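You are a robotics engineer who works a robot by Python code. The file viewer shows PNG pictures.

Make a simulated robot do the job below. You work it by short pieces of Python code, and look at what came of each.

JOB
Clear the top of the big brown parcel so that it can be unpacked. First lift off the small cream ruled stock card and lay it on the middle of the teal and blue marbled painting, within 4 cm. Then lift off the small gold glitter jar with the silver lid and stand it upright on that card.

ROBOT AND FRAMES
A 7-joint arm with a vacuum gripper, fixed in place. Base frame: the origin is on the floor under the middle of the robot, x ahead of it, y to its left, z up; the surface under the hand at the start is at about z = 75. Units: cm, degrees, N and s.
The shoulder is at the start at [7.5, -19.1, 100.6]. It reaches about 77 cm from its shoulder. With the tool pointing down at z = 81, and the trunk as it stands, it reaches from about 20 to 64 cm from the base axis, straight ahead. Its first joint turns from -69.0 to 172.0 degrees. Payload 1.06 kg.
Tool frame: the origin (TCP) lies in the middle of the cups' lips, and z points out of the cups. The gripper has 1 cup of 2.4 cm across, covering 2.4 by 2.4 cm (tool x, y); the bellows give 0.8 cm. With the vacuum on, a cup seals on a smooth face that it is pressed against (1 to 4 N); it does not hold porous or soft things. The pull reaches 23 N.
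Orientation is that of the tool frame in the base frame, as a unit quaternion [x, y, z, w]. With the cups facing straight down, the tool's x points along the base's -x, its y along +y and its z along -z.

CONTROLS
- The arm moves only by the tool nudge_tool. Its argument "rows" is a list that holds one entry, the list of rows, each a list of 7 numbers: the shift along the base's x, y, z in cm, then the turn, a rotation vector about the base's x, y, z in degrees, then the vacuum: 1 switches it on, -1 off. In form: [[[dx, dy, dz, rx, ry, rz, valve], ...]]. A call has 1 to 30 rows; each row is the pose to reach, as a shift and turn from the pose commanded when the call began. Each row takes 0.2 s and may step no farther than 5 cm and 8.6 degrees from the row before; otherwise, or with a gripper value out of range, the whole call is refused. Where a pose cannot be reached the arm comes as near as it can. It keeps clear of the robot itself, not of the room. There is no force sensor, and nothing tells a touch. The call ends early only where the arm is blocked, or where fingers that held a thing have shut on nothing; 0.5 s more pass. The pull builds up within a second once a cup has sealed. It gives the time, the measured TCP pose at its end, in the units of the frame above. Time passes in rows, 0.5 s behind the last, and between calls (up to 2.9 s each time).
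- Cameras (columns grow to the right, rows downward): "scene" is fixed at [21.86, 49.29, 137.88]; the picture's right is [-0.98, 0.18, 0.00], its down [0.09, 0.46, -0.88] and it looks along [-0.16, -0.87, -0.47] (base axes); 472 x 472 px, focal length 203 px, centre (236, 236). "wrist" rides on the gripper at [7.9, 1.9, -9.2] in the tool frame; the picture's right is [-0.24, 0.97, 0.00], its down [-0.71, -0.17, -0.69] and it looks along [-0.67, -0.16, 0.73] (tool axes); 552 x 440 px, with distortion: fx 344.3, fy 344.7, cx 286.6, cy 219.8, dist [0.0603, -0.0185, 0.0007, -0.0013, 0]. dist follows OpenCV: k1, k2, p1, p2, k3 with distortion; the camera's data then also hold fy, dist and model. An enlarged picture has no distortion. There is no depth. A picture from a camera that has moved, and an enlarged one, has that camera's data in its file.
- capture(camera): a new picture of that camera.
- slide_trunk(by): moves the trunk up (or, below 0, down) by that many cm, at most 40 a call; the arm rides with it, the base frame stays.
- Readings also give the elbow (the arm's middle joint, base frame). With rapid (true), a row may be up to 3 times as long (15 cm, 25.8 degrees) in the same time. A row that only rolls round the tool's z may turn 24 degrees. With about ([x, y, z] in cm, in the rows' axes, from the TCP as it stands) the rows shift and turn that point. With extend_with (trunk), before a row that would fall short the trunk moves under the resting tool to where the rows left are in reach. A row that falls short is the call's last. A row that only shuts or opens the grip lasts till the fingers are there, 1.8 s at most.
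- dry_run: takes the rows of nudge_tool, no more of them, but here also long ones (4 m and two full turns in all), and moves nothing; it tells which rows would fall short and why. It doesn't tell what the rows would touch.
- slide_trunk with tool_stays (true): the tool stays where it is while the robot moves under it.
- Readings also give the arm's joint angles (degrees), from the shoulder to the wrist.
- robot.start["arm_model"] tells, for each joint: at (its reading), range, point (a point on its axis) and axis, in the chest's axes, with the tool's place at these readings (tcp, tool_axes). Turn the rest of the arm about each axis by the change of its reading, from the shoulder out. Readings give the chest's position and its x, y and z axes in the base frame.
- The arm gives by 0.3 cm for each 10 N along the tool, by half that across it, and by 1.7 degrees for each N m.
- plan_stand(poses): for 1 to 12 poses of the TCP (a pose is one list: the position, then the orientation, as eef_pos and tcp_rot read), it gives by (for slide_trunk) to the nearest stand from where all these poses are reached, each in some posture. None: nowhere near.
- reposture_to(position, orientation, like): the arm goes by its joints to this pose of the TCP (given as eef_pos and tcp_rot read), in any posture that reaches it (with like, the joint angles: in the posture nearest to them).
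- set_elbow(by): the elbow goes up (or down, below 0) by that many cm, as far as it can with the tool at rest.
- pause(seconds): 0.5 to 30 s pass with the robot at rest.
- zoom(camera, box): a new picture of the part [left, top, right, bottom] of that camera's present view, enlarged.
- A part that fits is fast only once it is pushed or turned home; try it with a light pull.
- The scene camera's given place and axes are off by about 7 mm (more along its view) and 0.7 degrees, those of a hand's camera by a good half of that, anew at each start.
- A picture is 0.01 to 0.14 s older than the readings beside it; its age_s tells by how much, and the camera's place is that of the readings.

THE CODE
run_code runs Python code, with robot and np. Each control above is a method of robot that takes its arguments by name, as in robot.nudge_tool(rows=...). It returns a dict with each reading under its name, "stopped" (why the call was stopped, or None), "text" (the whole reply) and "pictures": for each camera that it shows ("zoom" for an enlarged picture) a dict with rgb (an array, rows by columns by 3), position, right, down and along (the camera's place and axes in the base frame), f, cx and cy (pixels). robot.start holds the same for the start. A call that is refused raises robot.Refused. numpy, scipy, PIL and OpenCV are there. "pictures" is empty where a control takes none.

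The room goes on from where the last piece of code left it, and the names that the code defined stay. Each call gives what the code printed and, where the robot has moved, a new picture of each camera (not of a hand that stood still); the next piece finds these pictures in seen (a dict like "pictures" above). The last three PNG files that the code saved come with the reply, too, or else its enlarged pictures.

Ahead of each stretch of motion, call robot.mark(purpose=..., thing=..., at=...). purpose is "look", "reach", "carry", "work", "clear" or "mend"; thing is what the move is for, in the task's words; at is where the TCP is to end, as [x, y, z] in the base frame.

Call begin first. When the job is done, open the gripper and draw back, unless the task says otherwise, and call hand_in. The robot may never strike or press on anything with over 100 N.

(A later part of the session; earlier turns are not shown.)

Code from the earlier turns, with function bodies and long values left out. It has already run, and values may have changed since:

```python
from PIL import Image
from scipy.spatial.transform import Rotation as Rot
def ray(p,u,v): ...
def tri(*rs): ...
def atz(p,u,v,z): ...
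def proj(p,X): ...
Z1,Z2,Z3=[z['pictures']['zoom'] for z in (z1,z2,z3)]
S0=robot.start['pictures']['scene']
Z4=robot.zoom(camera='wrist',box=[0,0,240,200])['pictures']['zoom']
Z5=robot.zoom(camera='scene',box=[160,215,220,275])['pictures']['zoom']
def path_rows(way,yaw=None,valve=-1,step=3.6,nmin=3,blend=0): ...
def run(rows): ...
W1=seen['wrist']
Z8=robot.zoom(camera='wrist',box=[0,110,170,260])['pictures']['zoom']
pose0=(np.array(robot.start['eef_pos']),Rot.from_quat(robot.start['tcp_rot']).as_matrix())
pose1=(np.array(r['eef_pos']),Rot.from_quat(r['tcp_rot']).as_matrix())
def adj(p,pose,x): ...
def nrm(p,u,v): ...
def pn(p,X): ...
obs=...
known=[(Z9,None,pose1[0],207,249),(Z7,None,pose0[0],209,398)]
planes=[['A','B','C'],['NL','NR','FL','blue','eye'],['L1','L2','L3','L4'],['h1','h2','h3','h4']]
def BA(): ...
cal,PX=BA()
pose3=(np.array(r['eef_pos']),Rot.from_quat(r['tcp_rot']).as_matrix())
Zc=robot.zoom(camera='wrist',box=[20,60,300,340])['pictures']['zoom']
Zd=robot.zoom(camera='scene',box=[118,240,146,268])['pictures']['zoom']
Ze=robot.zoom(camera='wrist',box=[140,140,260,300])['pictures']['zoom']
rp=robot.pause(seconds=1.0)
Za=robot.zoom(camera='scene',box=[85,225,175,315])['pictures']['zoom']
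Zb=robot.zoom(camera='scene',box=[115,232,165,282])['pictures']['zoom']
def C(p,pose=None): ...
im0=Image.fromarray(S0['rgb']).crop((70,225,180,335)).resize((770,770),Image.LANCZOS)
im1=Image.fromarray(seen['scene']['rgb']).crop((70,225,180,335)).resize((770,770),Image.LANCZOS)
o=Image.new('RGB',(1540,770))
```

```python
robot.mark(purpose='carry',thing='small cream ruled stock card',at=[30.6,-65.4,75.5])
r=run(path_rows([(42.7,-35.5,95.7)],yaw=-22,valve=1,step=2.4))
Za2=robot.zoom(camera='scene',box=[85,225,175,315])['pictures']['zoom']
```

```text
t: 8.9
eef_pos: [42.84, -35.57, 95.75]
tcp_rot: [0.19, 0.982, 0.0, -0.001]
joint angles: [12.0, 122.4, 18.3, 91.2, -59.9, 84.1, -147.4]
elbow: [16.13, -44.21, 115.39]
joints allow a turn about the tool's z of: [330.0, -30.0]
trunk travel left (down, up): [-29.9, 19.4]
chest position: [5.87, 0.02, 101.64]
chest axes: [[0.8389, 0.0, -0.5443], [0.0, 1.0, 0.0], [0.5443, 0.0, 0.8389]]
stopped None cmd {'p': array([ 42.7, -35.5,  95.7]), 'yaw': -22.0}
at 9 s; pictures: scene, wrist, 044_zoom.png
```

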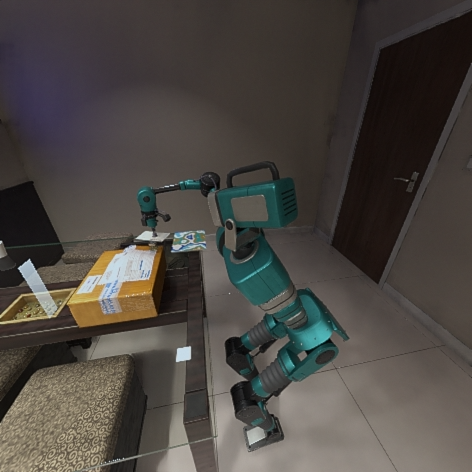

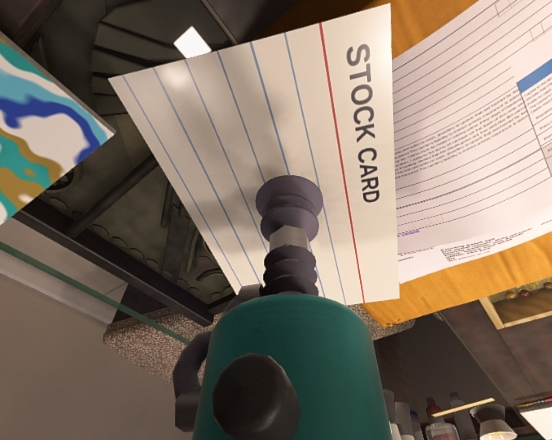

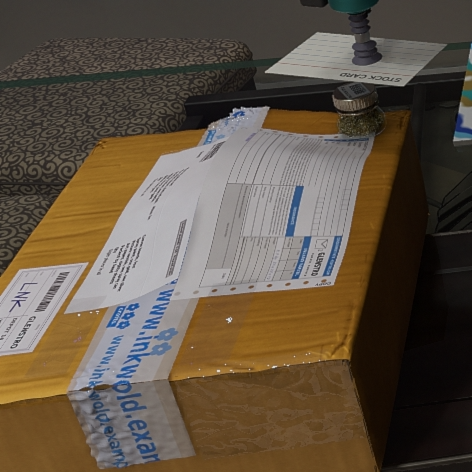

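```python
rows=path_rows([(35,-54,95.7),(30.6,-65.4,86),(30.6,-65.4,79.5)],yaw=-90,valve=1,step=3.6,blend=8)
d=robot.dry_run(rows=[rows]);print(d['text'])
if 'every row' in d['text']:
    r=run(rows)
    Zs=robot.zoom(camera='scene',box=[160,210,220,270])['pictures']['zoom']
```

```text
every row is in reach
t: 12.9
eef_pos: [30.69, -65.43, 79.36]
tcp_rot: [0.707, 0.707, -0.001, 0.001]
joint angles: [59.5, 97.7, -48.2, 54.6, -71.6, 76.8, -132.2]
elbow: [8.44, -49.17, 103.37]
joints allow a turn about the tool's z of: [310.0, -40.0]
trunk travel left (down, up): [-29.9, 19.4]
chest position: [5.87, 0.02, 101.64]
chest axes: [[0.8389, 0.0, -0.5443], [0.0, 1.0, 0.0], [0.5443, 0.0, 0.8389]]
stopped None cmd {'p': array([ 30.6, -65.4,  79.5]), 'yaw': -90.0}
at 13 s; pictures: scene, wrist, 048_zoom.png
```

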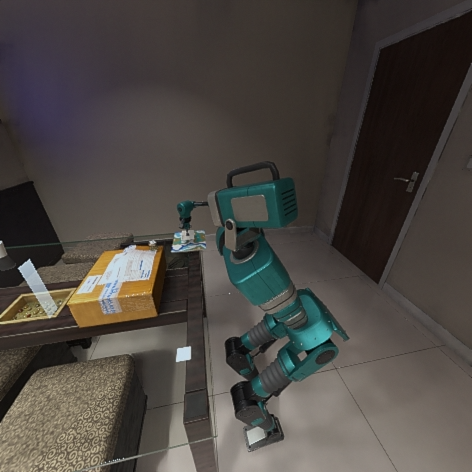

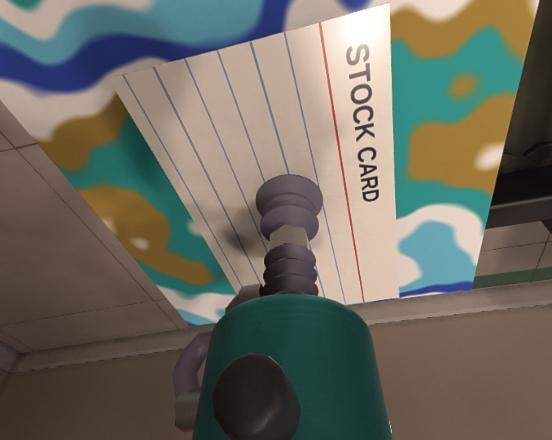

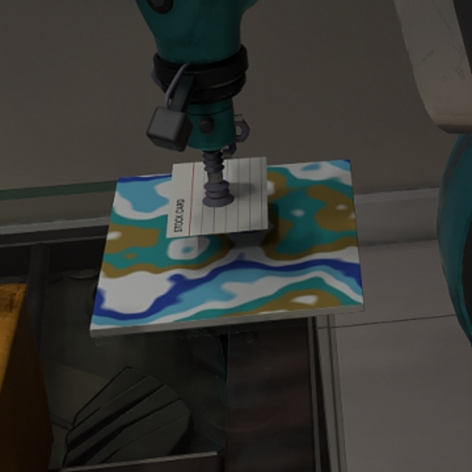

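```python
W5=seen['wrist'];pose5=(np.array(r['eef_pos']),Rot.from_quat(r['tcp_rot']).as_matrix())
obs['FL'].append((W5,pose5,472,289))
obs['FR']=[(Z5,None,350,120),(W5,pose5,189,326)]
obs['dot']=[(Z4,pose0,225,369),(W5,pose5,463,86)]
planes[1]+=['FR','dot']
known.append((Zs,None,pose5[0]+[0,0,0.12],218,200))
cal,PX=BA()
print(np.mean([PX[k] for k in('NL','NR','FL','FR')],0))
cc=[atz(C(Zs),*uv,79.48) for uv in [(166,237),(269,230),(267,157),(173,164)]];print(cc,np.mean(cc,0))
print([atz(C(W5,pose5),*uv,79.48) for uv in [(390,3),(108,77),(399,298)]])
```

```text
cost 13.969279781169297 55 [-0.06  0.96  0.7  -0.11 -0.09 -0.09  0.17  0.04 -0.58 -0.15 -0.01 -0.02]
A [ 40.46 -25.15  87.4 ] [0.1  0.12 0.14]
B [ 40.53 -32.62  87.4 ] [0.07 0.09 0.14]
C [ 51.   -25.1   87.43] [0.11 0.09 0.13]
NL [ 40.15 -54.2   75.7 ] [0.12 0.2  0.17]
NR [ 20.28 -53.71  75.72] [0.1  0.17 0.17]
FL [ 40.02 -78.49  75.73] [0.12 0.24 0.17]
blue [ 30.16 -70.34  75.72] [0.13 0.24 0.17]
eye [ 33.63 -64.57  75.73] [0.12 0.22 0.17]
L1 [ 44.95 -36.49  91.6 ] [0.12 0.19 0.17]
L2 [ 46.34 -38.84  91.59] [0.14 0.23 0.17]
L3 [ 43.28 -37.49  91.59] [0.1  0.21 0.18]
L4 [ 44.63 -39.82  91.6 ] [0.12 0.25 0.18]
h1 [ 47.5  -37.8   87.43] [0.11 0.15 0.16]
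h2 [ 48.75 -37.84  87.43] [0.12 0.15 0.16]
h3 [ 50.01 -37.88  87.43] [0.13 0.15 0.16]
h4 [ 51.31 -37.95  87.44] [0.13 0.15 0.16]
FR [ 20.06 -78.45  75.72] [0.15 0.23 0.17]
dot [ 38.06 -64.32  75.72] [0.1  0.12 0.17]
[ 30.12703213 -66.2115747   75.71883854]
[array([ 34.55, -60.05,  79.48]), array([ 26.85, -59.69,  79.48]), array([ 26.94, -72.55,  79.48]), array([ 34.59, -72.68,  79.48])] [ 30.7325 -66.2425  79.48  ]
[array([ 34.62, -59.81,  79.48]), array([ 27.05, -59.77,  79.48]), array([ 34.62, -72.61,  79.48])]
at 13 s; pictures: none, as the robot has not moved
```

```python
robot.mark(purpose='carry',thing='small cream ruled stock card',at=[30.1,-65.4,75.45])
r=run(path_rows([(30.0,-65.4,75.52)],valve=1,step=1.5))
Zc3=robot.zoom(camera='wrist',box=[220,150,360,300])['pictures']['zoom']
Zs=robot.zoom(camera='scene',box=[160,210,220,270])['pictures']['zoom']
```

```text
t: 14.0
eef_pos: [30.1, -65.39, 75.68]
tcp_rot: [0.708, 0.707, -0.001, 0.003]
joint angles: [57.7, 96.4, -54.0, 54.4, -67.4, 70.2, -133.6]
elbow: [8.44, -49.39, 101.97]
joints allow a turn about the tool's z of: [310.0, -30.0]
trunk travel left (down, up): [-29.9, 19.4]
chest position: [5.84, 0.07, 101.65]
chest axes: [[0.8391, -0.0003, -0.544], [0.0, 1.0, -0.0005], [0.544, 0.0004, 0.8391]]
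stopped None cmd {'p': array([ 30.  , -65.4 ,  75.52]), 'yaw': -90.0}
at 14 s; pictures: scene, wrist, 051_zoom.png, 052_zoom.png
```

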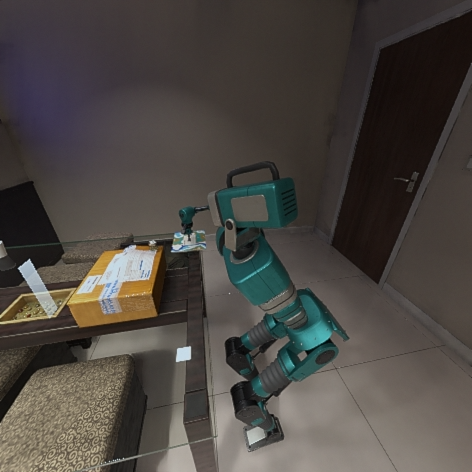

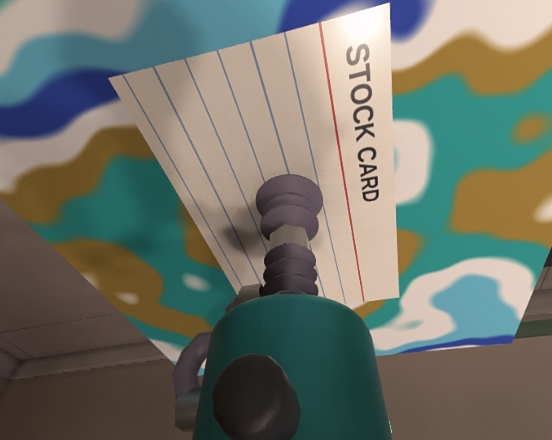

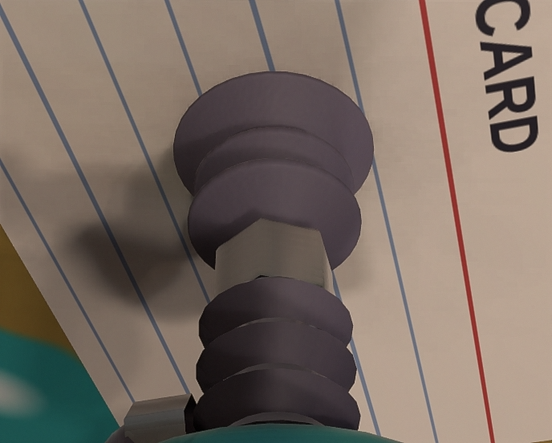

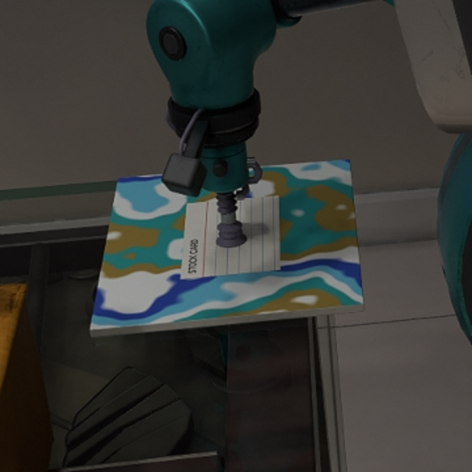

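```python
robot.mark(purpose='clear',thing='small cream ruled stock card',at=[30.1,-65.4,75.7])
r=run([[0,0,0,0,0,0,-1]])
def circ(P):
    P=np.array(P)[:,:2];A=np.c_[2*P,np.ones(len(P))];s=np.linalg.lstsq(A,(P**2).sum(1),rcond=None)[0]
    return s[:2].round(2),round(float(np.sqrt(s[2]+s[:2]@s[:2])),2)
print(circ([atz(C(Z8,pose1),*uv,91.55) for uv in [(5,255),(30,208),(100,200),(170,218),(240,260),(285,310),(288,355),(255,385),(200,391),(100,368),(30,312)]]))
print(circ([atz(C(Zc,pose3),*uv,91.55) for uv in [(89,165),(105,139),(140,133),(180,148),(208,185),(200,213),(165,224),(110,201)]]))
Zj=robot.zoom(camera='scene',box=[138,232,168,262])['pictures']['zoom']
```

```text
t: 14.8
eef_pos: [30.13, -65.35, 75.42]
tcp_rot: [0.708, 0.707, -0.001, 0.003]
joint angles: [57.6, 96.4, -54.4, 54.6, -67.0, 69.7, -133.7]
elbow: [8.44, -49.39, 101.97]
joints allow a turn about the tool's z of: [310.0, -30.0]
trunk travel left (down, up): [-29.9, 19.4]
chest position: [5.85, 0.03, 101.64]
chest axes: [[0.839, -0.0001, -0.5442], [0.0, 1.0, -0.0001], [0.5442, 0.0001, 0.839]]
stopped None cmd {'p': array([ 30.  , -65.4 ,  75.52]), 'yaw': -90.0}
(array([ 44.8 , -38.19]), 1.72)
(array([ 45., -38.]), 1.7)
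at 15 s; pictures: scene, wrist, 055_zoom.png
```

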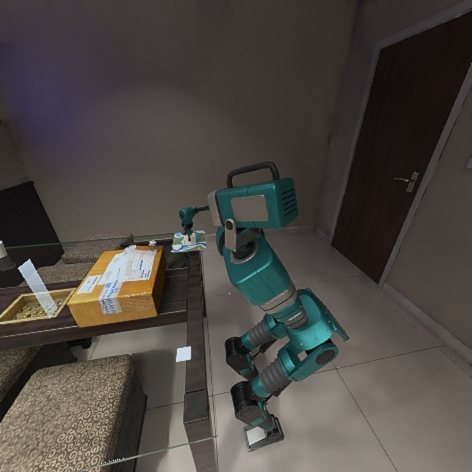

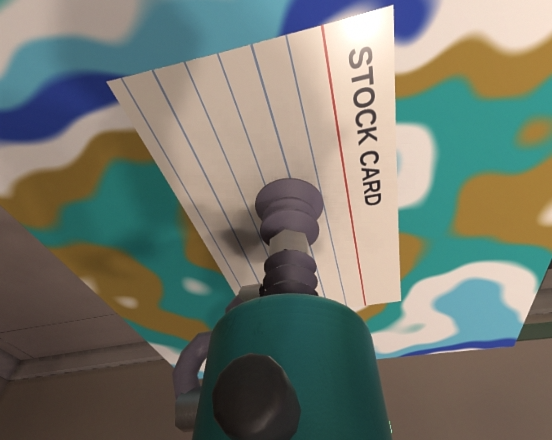

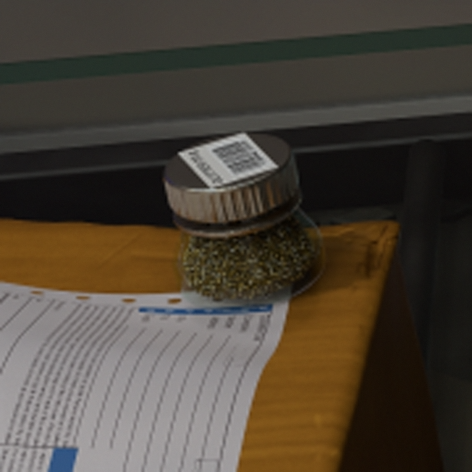

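```python
rows=path_rows([(30.0,-65.4,86),(39,-49.5,96.5),(44.9,-38.0,95.2)],valve=-1,step=3.8,blend=7)
d=robot.dry_run(rows=[rows]);print(d['text'])
if 'every row' in d['text']:
    robot.mark(purpose='reach',thing='small gold glitter jar with the silver lid',at=[45,-38,91.3])
    r=run(rows)
    Zs=robot.zoom(camera='scene',box=[130,200,215,285])['pictures']['zoom']
    Zw=robot.zoom(camera='wrist',box=[200,70,380,250])['pictures']['zoom']
```

```text
every row is in reach
t: 18.6
eef_pos: [45.07, -37.97, 95.11]
tcp_rot: [0.707, 0.707, -0.001, -0.001]
joint angles: [7.0, 123.9, 18.8, 83.0, -58.5, 83.8, -85.4]
elbow: [17.56, -43.35, 115.11]
joints allow a turn about the tool's z of: [270.0, -90.0]
trunk travel left (down, up): [-29.9, 19.4]
chest position: [5.77, -0.0, 101.61]
chest axes: [[0.8385, 0.0, -0.5449], [0.0, 1.0, 0.0], [0.5449, 0.0, 0.8385]]
stopped None cmd {'p': array([ 44.9, -38. ,  95.2]), 'yaw': -90.0}
at 19 s; pictures: scene, wrist, 059_zoom.png, 060_zoom.png
```

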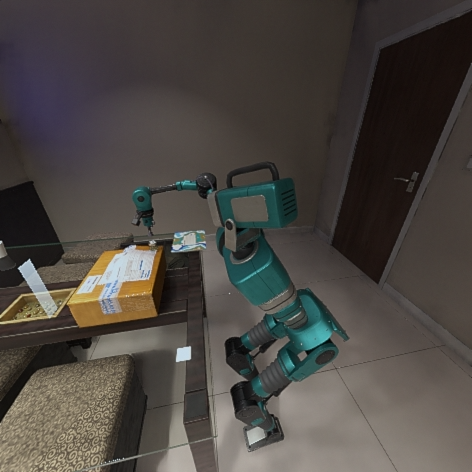

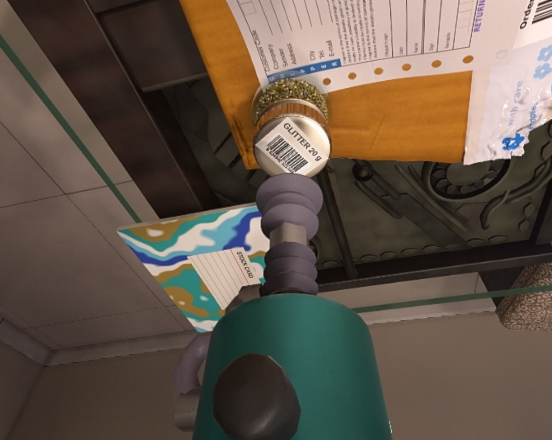

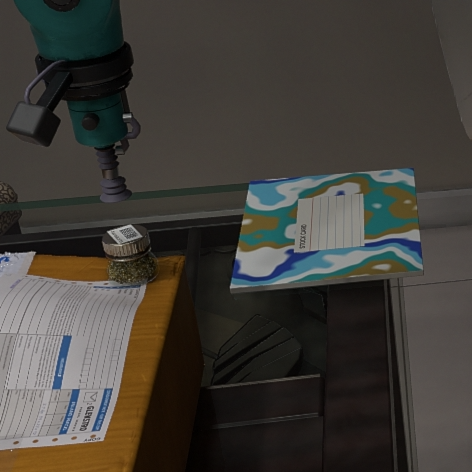

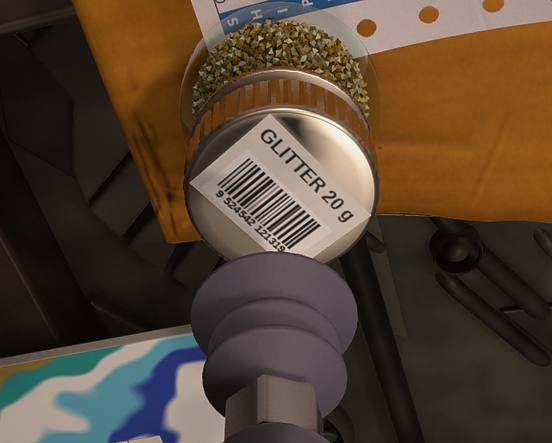

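```python
W6=seen['wrist'];pose6=(np.array(r['eef_pos']),Rot.from_quat(r['tcp_rot']).as_matrix())
q=C(Zw,pose6)
for a,b,c in [((271,114),(214,188),(177,172)),((371,215),(178,153),(153,223)),((190,183),(277,167),(137,137))]:
    print(tri(ray(q,*a),ray(C(Zj),*b),ray(C(Zc,pose3),*c)))
print(circ([atz(q,*uv,91.55) for uv in [(188,185),(205,142),(240,116),(282,108),(325,118),(360,146),(377,190),(365,232),(335,258),(215,250)]]))
cc=[atz(C(Zs),*uv,75.75) for uv in [(295,251),(364,246),(364,193),(299,198)]];print(cc,np.mean(cc,0))
```

```text
(array([ 45.26, -37.05,  91.11]), [0.35, 0.08, 0.32])
(array([ 46.71, -39.15,  91.27]), [0.12, 0.09, 0.04])
(array([ 43.63, -37.6 ,  91.36]), [0.08, 0.07, 0.01])
(array([ 45.28, -38.11]), 1.73)
[array([ 33.82, -60.28,  75.75]), array([ 26.39, -59.96,  75.75]), array([ 26.24, -72.75,  75.75]), array([ 33.86, -72.91,  75.75])] [ 30.0775 -66.475   75.75  ]
at 19 s; pictures: none, as the robot has not moved
```

```python
robot.mark(purpose='reach',thing='small gold glitter jar with the silver lid',at=[45.15,-38.15,91.1])
rows=path_rows([(45.0,-38.15,91.1)],step=1.5)
rows[-1][6]=1
r=run(rows)
Zc4=robot.zoom(camera='wrist',box=[200,90,380,270])['pictures']['zoom']
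Zs=robot.zoom(camera='scene',box=[125,220,175,270])['pictures']['zoom']
```

```text
t: 19.9
eef_pos: [45.09, -38.04, 91.29]
tcp_rot: [0.707, 0.707, 0.0, 0.0]
joint angles: [3.8, 122.0, 17.7, 85.7, -60.6, 78.3, -84.2]
elbow: [18.19, -44.1, 114.0]
joints allow a turn about the tool's z of: [270.0, -90.0]
trunk travel left (down, up): [-29.9, 19.4]
chest position: [5.75, 0.02, 101.61]
chest axes: [[0.8386, -0.0001, -0.5447], [0.0, 1.0, -0.0002], [0.5447, 0.0002, 0.8386]]
stopped None cmd {'p': array([ 45.  , -38.15,  91.1 ]), 'yaw': -90.0}
at 20 s; pictures: scene, wrist, 063_zoom.png, 064_zoom.png
```

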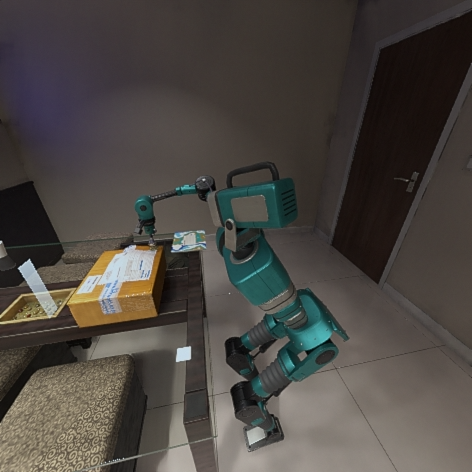

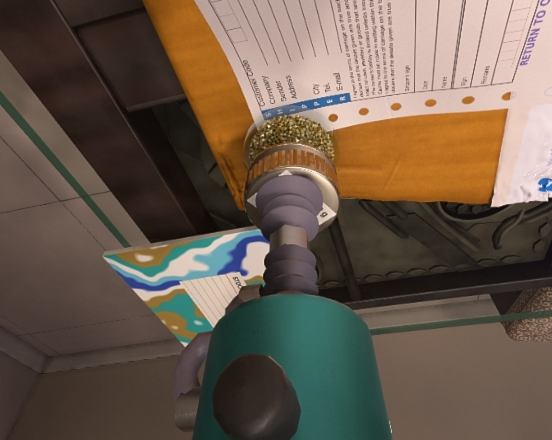

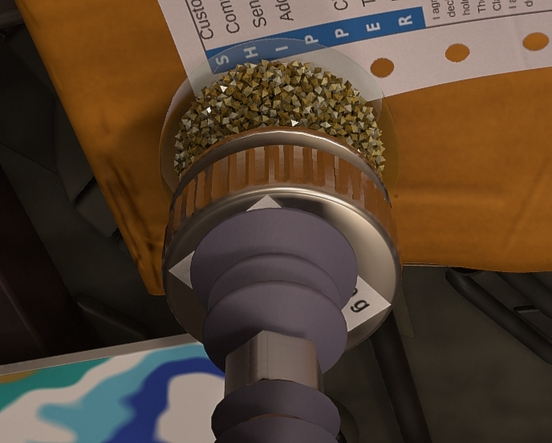

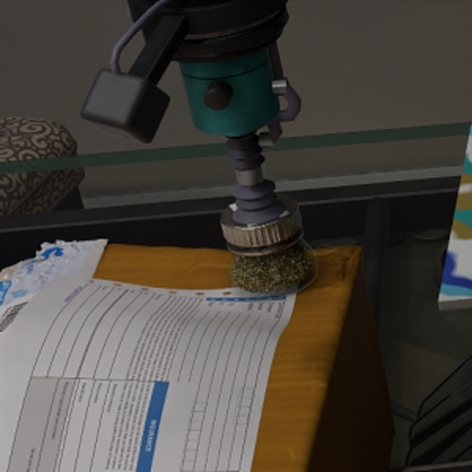

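```python
robot.mark(purpose='carry',thing='small gold glitter jar with the silver lid',at=[30.1,-66.2,79.7])
r=run(path_rows([(44.8,-38.5,96.0)],valve=1,step=1.6))
Zs=robot.zoom(camera='scene',box=[85,215,185,315])['pictures']['zoom']
```

```text
t: 21.2
eef_pos: [44.87, -38.49, 95.99]
tcp_rot: [0.708, 0.706, 0.0, -0.003]
joint angles: [8.2, 123.8, 18.5, 82.2, -58.2, 85.1, -86.4]
elbow: [17.26, -43.85, 115.48]
joints allow a turn about the tool's z of: [270.0, -90.0]
trunk travel left (down, up): [-29.9, 19.4]
chest position: [5.76, -0.0, 101.61]
chest axes: [[0.8386, 0.0, -0.5448], [0.0, 1.0, -0.0001], [0.5448, 0.0, 0.8386]]
stopped None cmd {'p': array([ 44.8, -38.5,  96. ]), 'yaw': -90.0}
at 21 s; pictures: scene, wrist, 067_zoom.png
```

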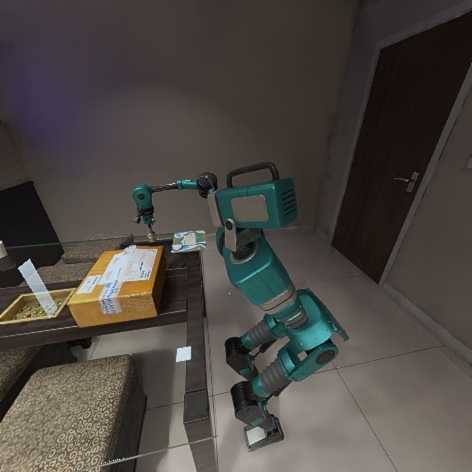

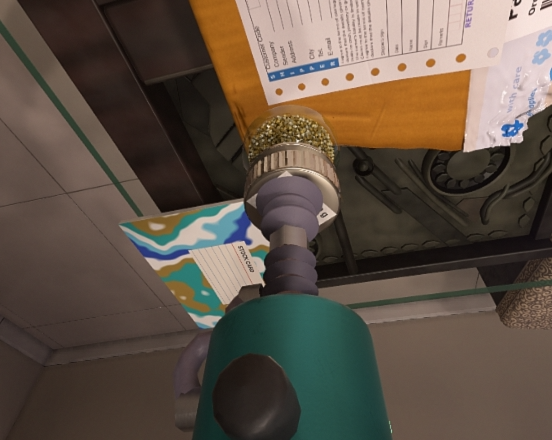

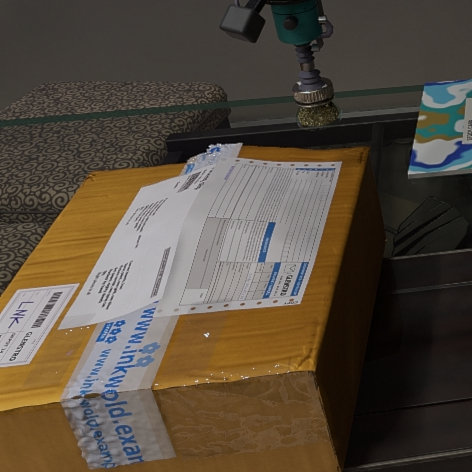

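```python
rows=path_rows([(36,-54.5,96),(30.0,-66.2,87),(30.0,-66.2,79.7)],valve=1,step=2.7,blend=7)
d=robot.dry_run(rows=[rows]);print(d['text'],len(rows))
if 'every row' in d['text']:
    robot.mark(purpose='carry',thing='small gold glitter jar with the silver lid',at=[30.1,-66.2,79.7])
    r=run(rows)
    Zs=robot.zoom(camera='scene',box=[160,210,220,270])['pictures']['zoom']
    Zw=robot.zoom(camera='wrist',box=[200,70,380,250])['pictures']['zoom']
```

```text
every row is in reach 23
t: 25.9
eef_pos: [30.03, -66.17, 79.8]
tcp_rot: [0.708, 0.706, 0.0, -0.001]
joint angles: [60.2, 97.8, -48.8, 52.4, -71.1, 77.7, -134.4]
elbow: [8.53, -49.26, 103.23]
joints allow a turn about the tool's z of: [310.0, -30.0]
trunk travel left (down, up): [-29.9, 19.4]
chest position: [5.74, 0.05, 101.61]
chest axes: [[0.8387, -0.0003, -0.5446], [0.0, 1.0, -0.0005], [0.5446, 0.0004, 0.8387]]
stopped None cmd {'p': array([ 30. , -66.2,  79.7]), 'yaw': -90.0}
at 26 s; pictures: scene, wrist, 071_zoom.png, 072_zoom.png
```

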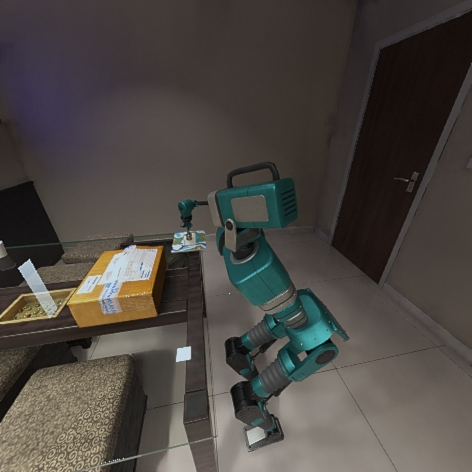

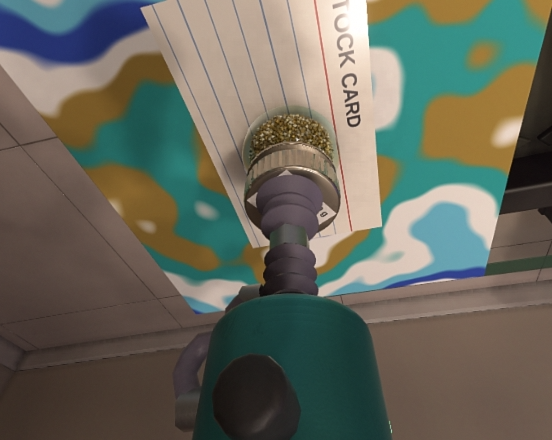

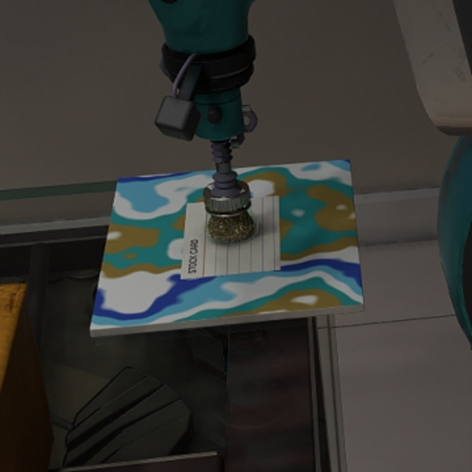

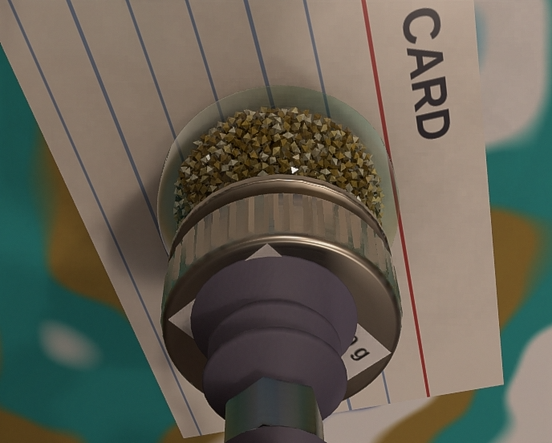

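```python
robot.mark(purpose='clear',thing='small gold glitter jar with the silver lid',at=[29.5,-64,94])
r=run([[0,0,0,0,0,0,-1]])
r=run(path_rows([(30.0,-66.2,86),(29.5,-64,94)],valve=-1,step=2.8,blend=3))
Zs=robot.zoom(camera='scene',box=[160,210,220,270])['pictures']['zoom']
Zp=robot.zoom(camera='scene',box=[65,225,175,335])['pictures']['zoom']
Zw=robot.zoom(camera='wrist',box=[100,0,480,260])['pictures']['zoom']
```

```text
t: 26.7
eef_pos: [30.05, -66.13, 79.67]
tcp_rot: [0.708, 0.706, 0.0, -0.001]
joint angles: [60.1, 97.9, -49.3, 52.7, -70.7, 77.2, -134.3]
elbow: [8.53, -49.26, 103.23]
joints allow a turn about the tool's z of: [310.0, -30.0]
trunk travel left (down, up): [-29.9, 19.4]
chest position: [5.76, 0.02, 101.61]
chest axes: [[0.8386, -0.0001, -0.5448], [0.0, 1.0, -0.0002], [0.5448, 0.0002, 0.8386]]
stopped None cmd {'p': array([ 30. , -66.2,  79.7]), 'yaw': -90.0}
t: 28.8
eef_pos: [29.63, -63.93, 94.05]
tcp_rot: [0.708, 0.706, 0.0, -0.001]
joint angles: [59.1, 106.5, -28.0, 56.3, -77.2, 97.4, -130.2]
elbow: [6.46, -48.47, 108.22]
joints allow a turn about the tool's z of: [310.0, -40.0]
trunk travel left (down, up): [-29.9, 19.4]
chest position: [5.75, 0.0, 101.69]
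chest axes: [[0.839, 0.0, -0.5441], [0.0, 1.0, 0.0], [0.5441, 0.0, 0.839]]
stopped None cmd {'p': array([ 29.5, -64. ,  94. ]), 'yaw': -90.0}
at 29 s; pictures: scene, wrist, 076_zoom.png, 077_zoom.png, 078_zoom.png
```

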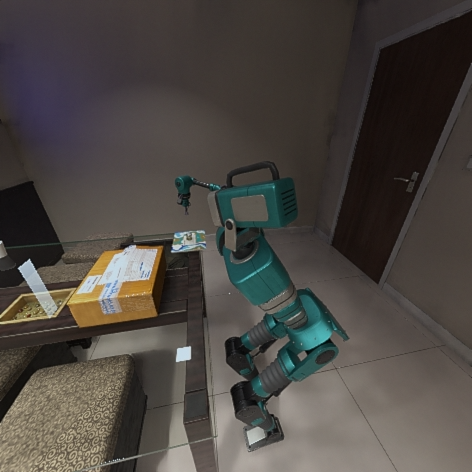

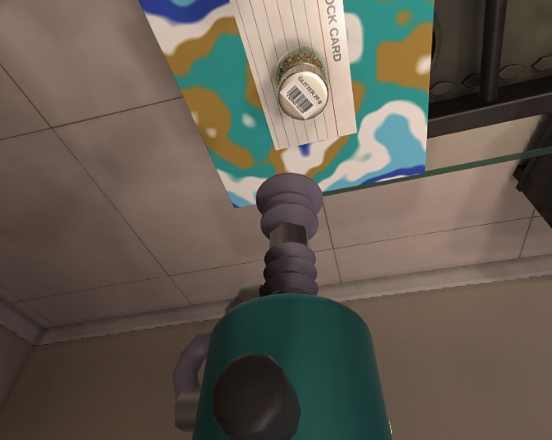

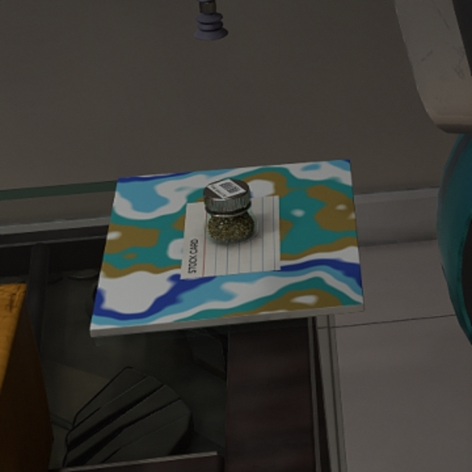

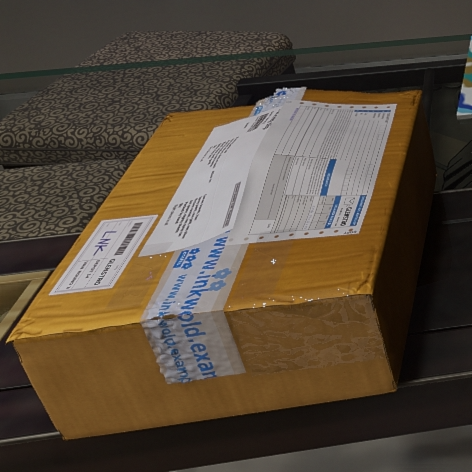

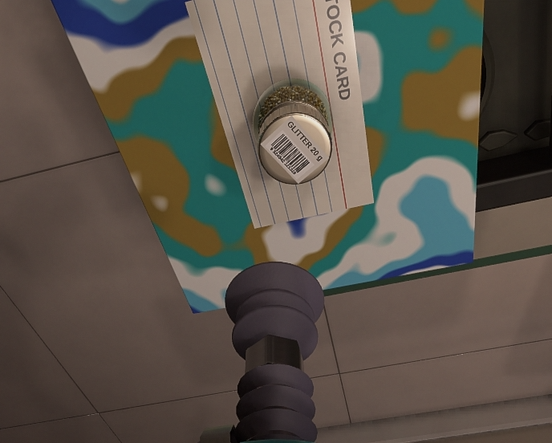

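```python
q=C(Zs)
pc=np.mean([atz(q,*uv,75.72) for uv in [(90,329),(363,303),(350,159),(117,178)]],0)
cc=np.mean([atz(q,*uv,75.75) for uv in [(181,278),(280,270),(279,196),(186,203)]],0)
print(pc,cc,np.linalg.norm((pc-cc)[:2]),'jar',atz(q,227,189,79.8))
print('note corner before/after',atz(C(Z2),225,387,87.35),atz(C(Zp),360,234,87.35))
print('slip corner before/after',atz(C(S0),70+195/7,225+416/7,87.35),atz(C(Zp),138,256,87.35))
print('slip far corner before/after',atz(C(S0),70+320/7,225+203/7,87.35),atz(C(Zp),214,127,87.35))
```

```text
[ 30.1325 -66.2375  75.72  ] [ 30.1375 -66.3225  75.75  ] 0.08514693182962613 jar [ 30.08 -66.62  79.8 ]
note corner before/after [ 43.59 -16.07  87.35] [ 43.44 -15.84  87.35]
slip corner before/after [ 61.57 -16.48  87.35] [ 61.77 -16.39  87.35]
slip far corner before/after [ 61.84 -37.55  87.35] [ 62.06 -37.08  87.35]
at 29 s; pictures: none, as the robot has not moved
```

Request:
hand_in()

```text
Handed in.
```

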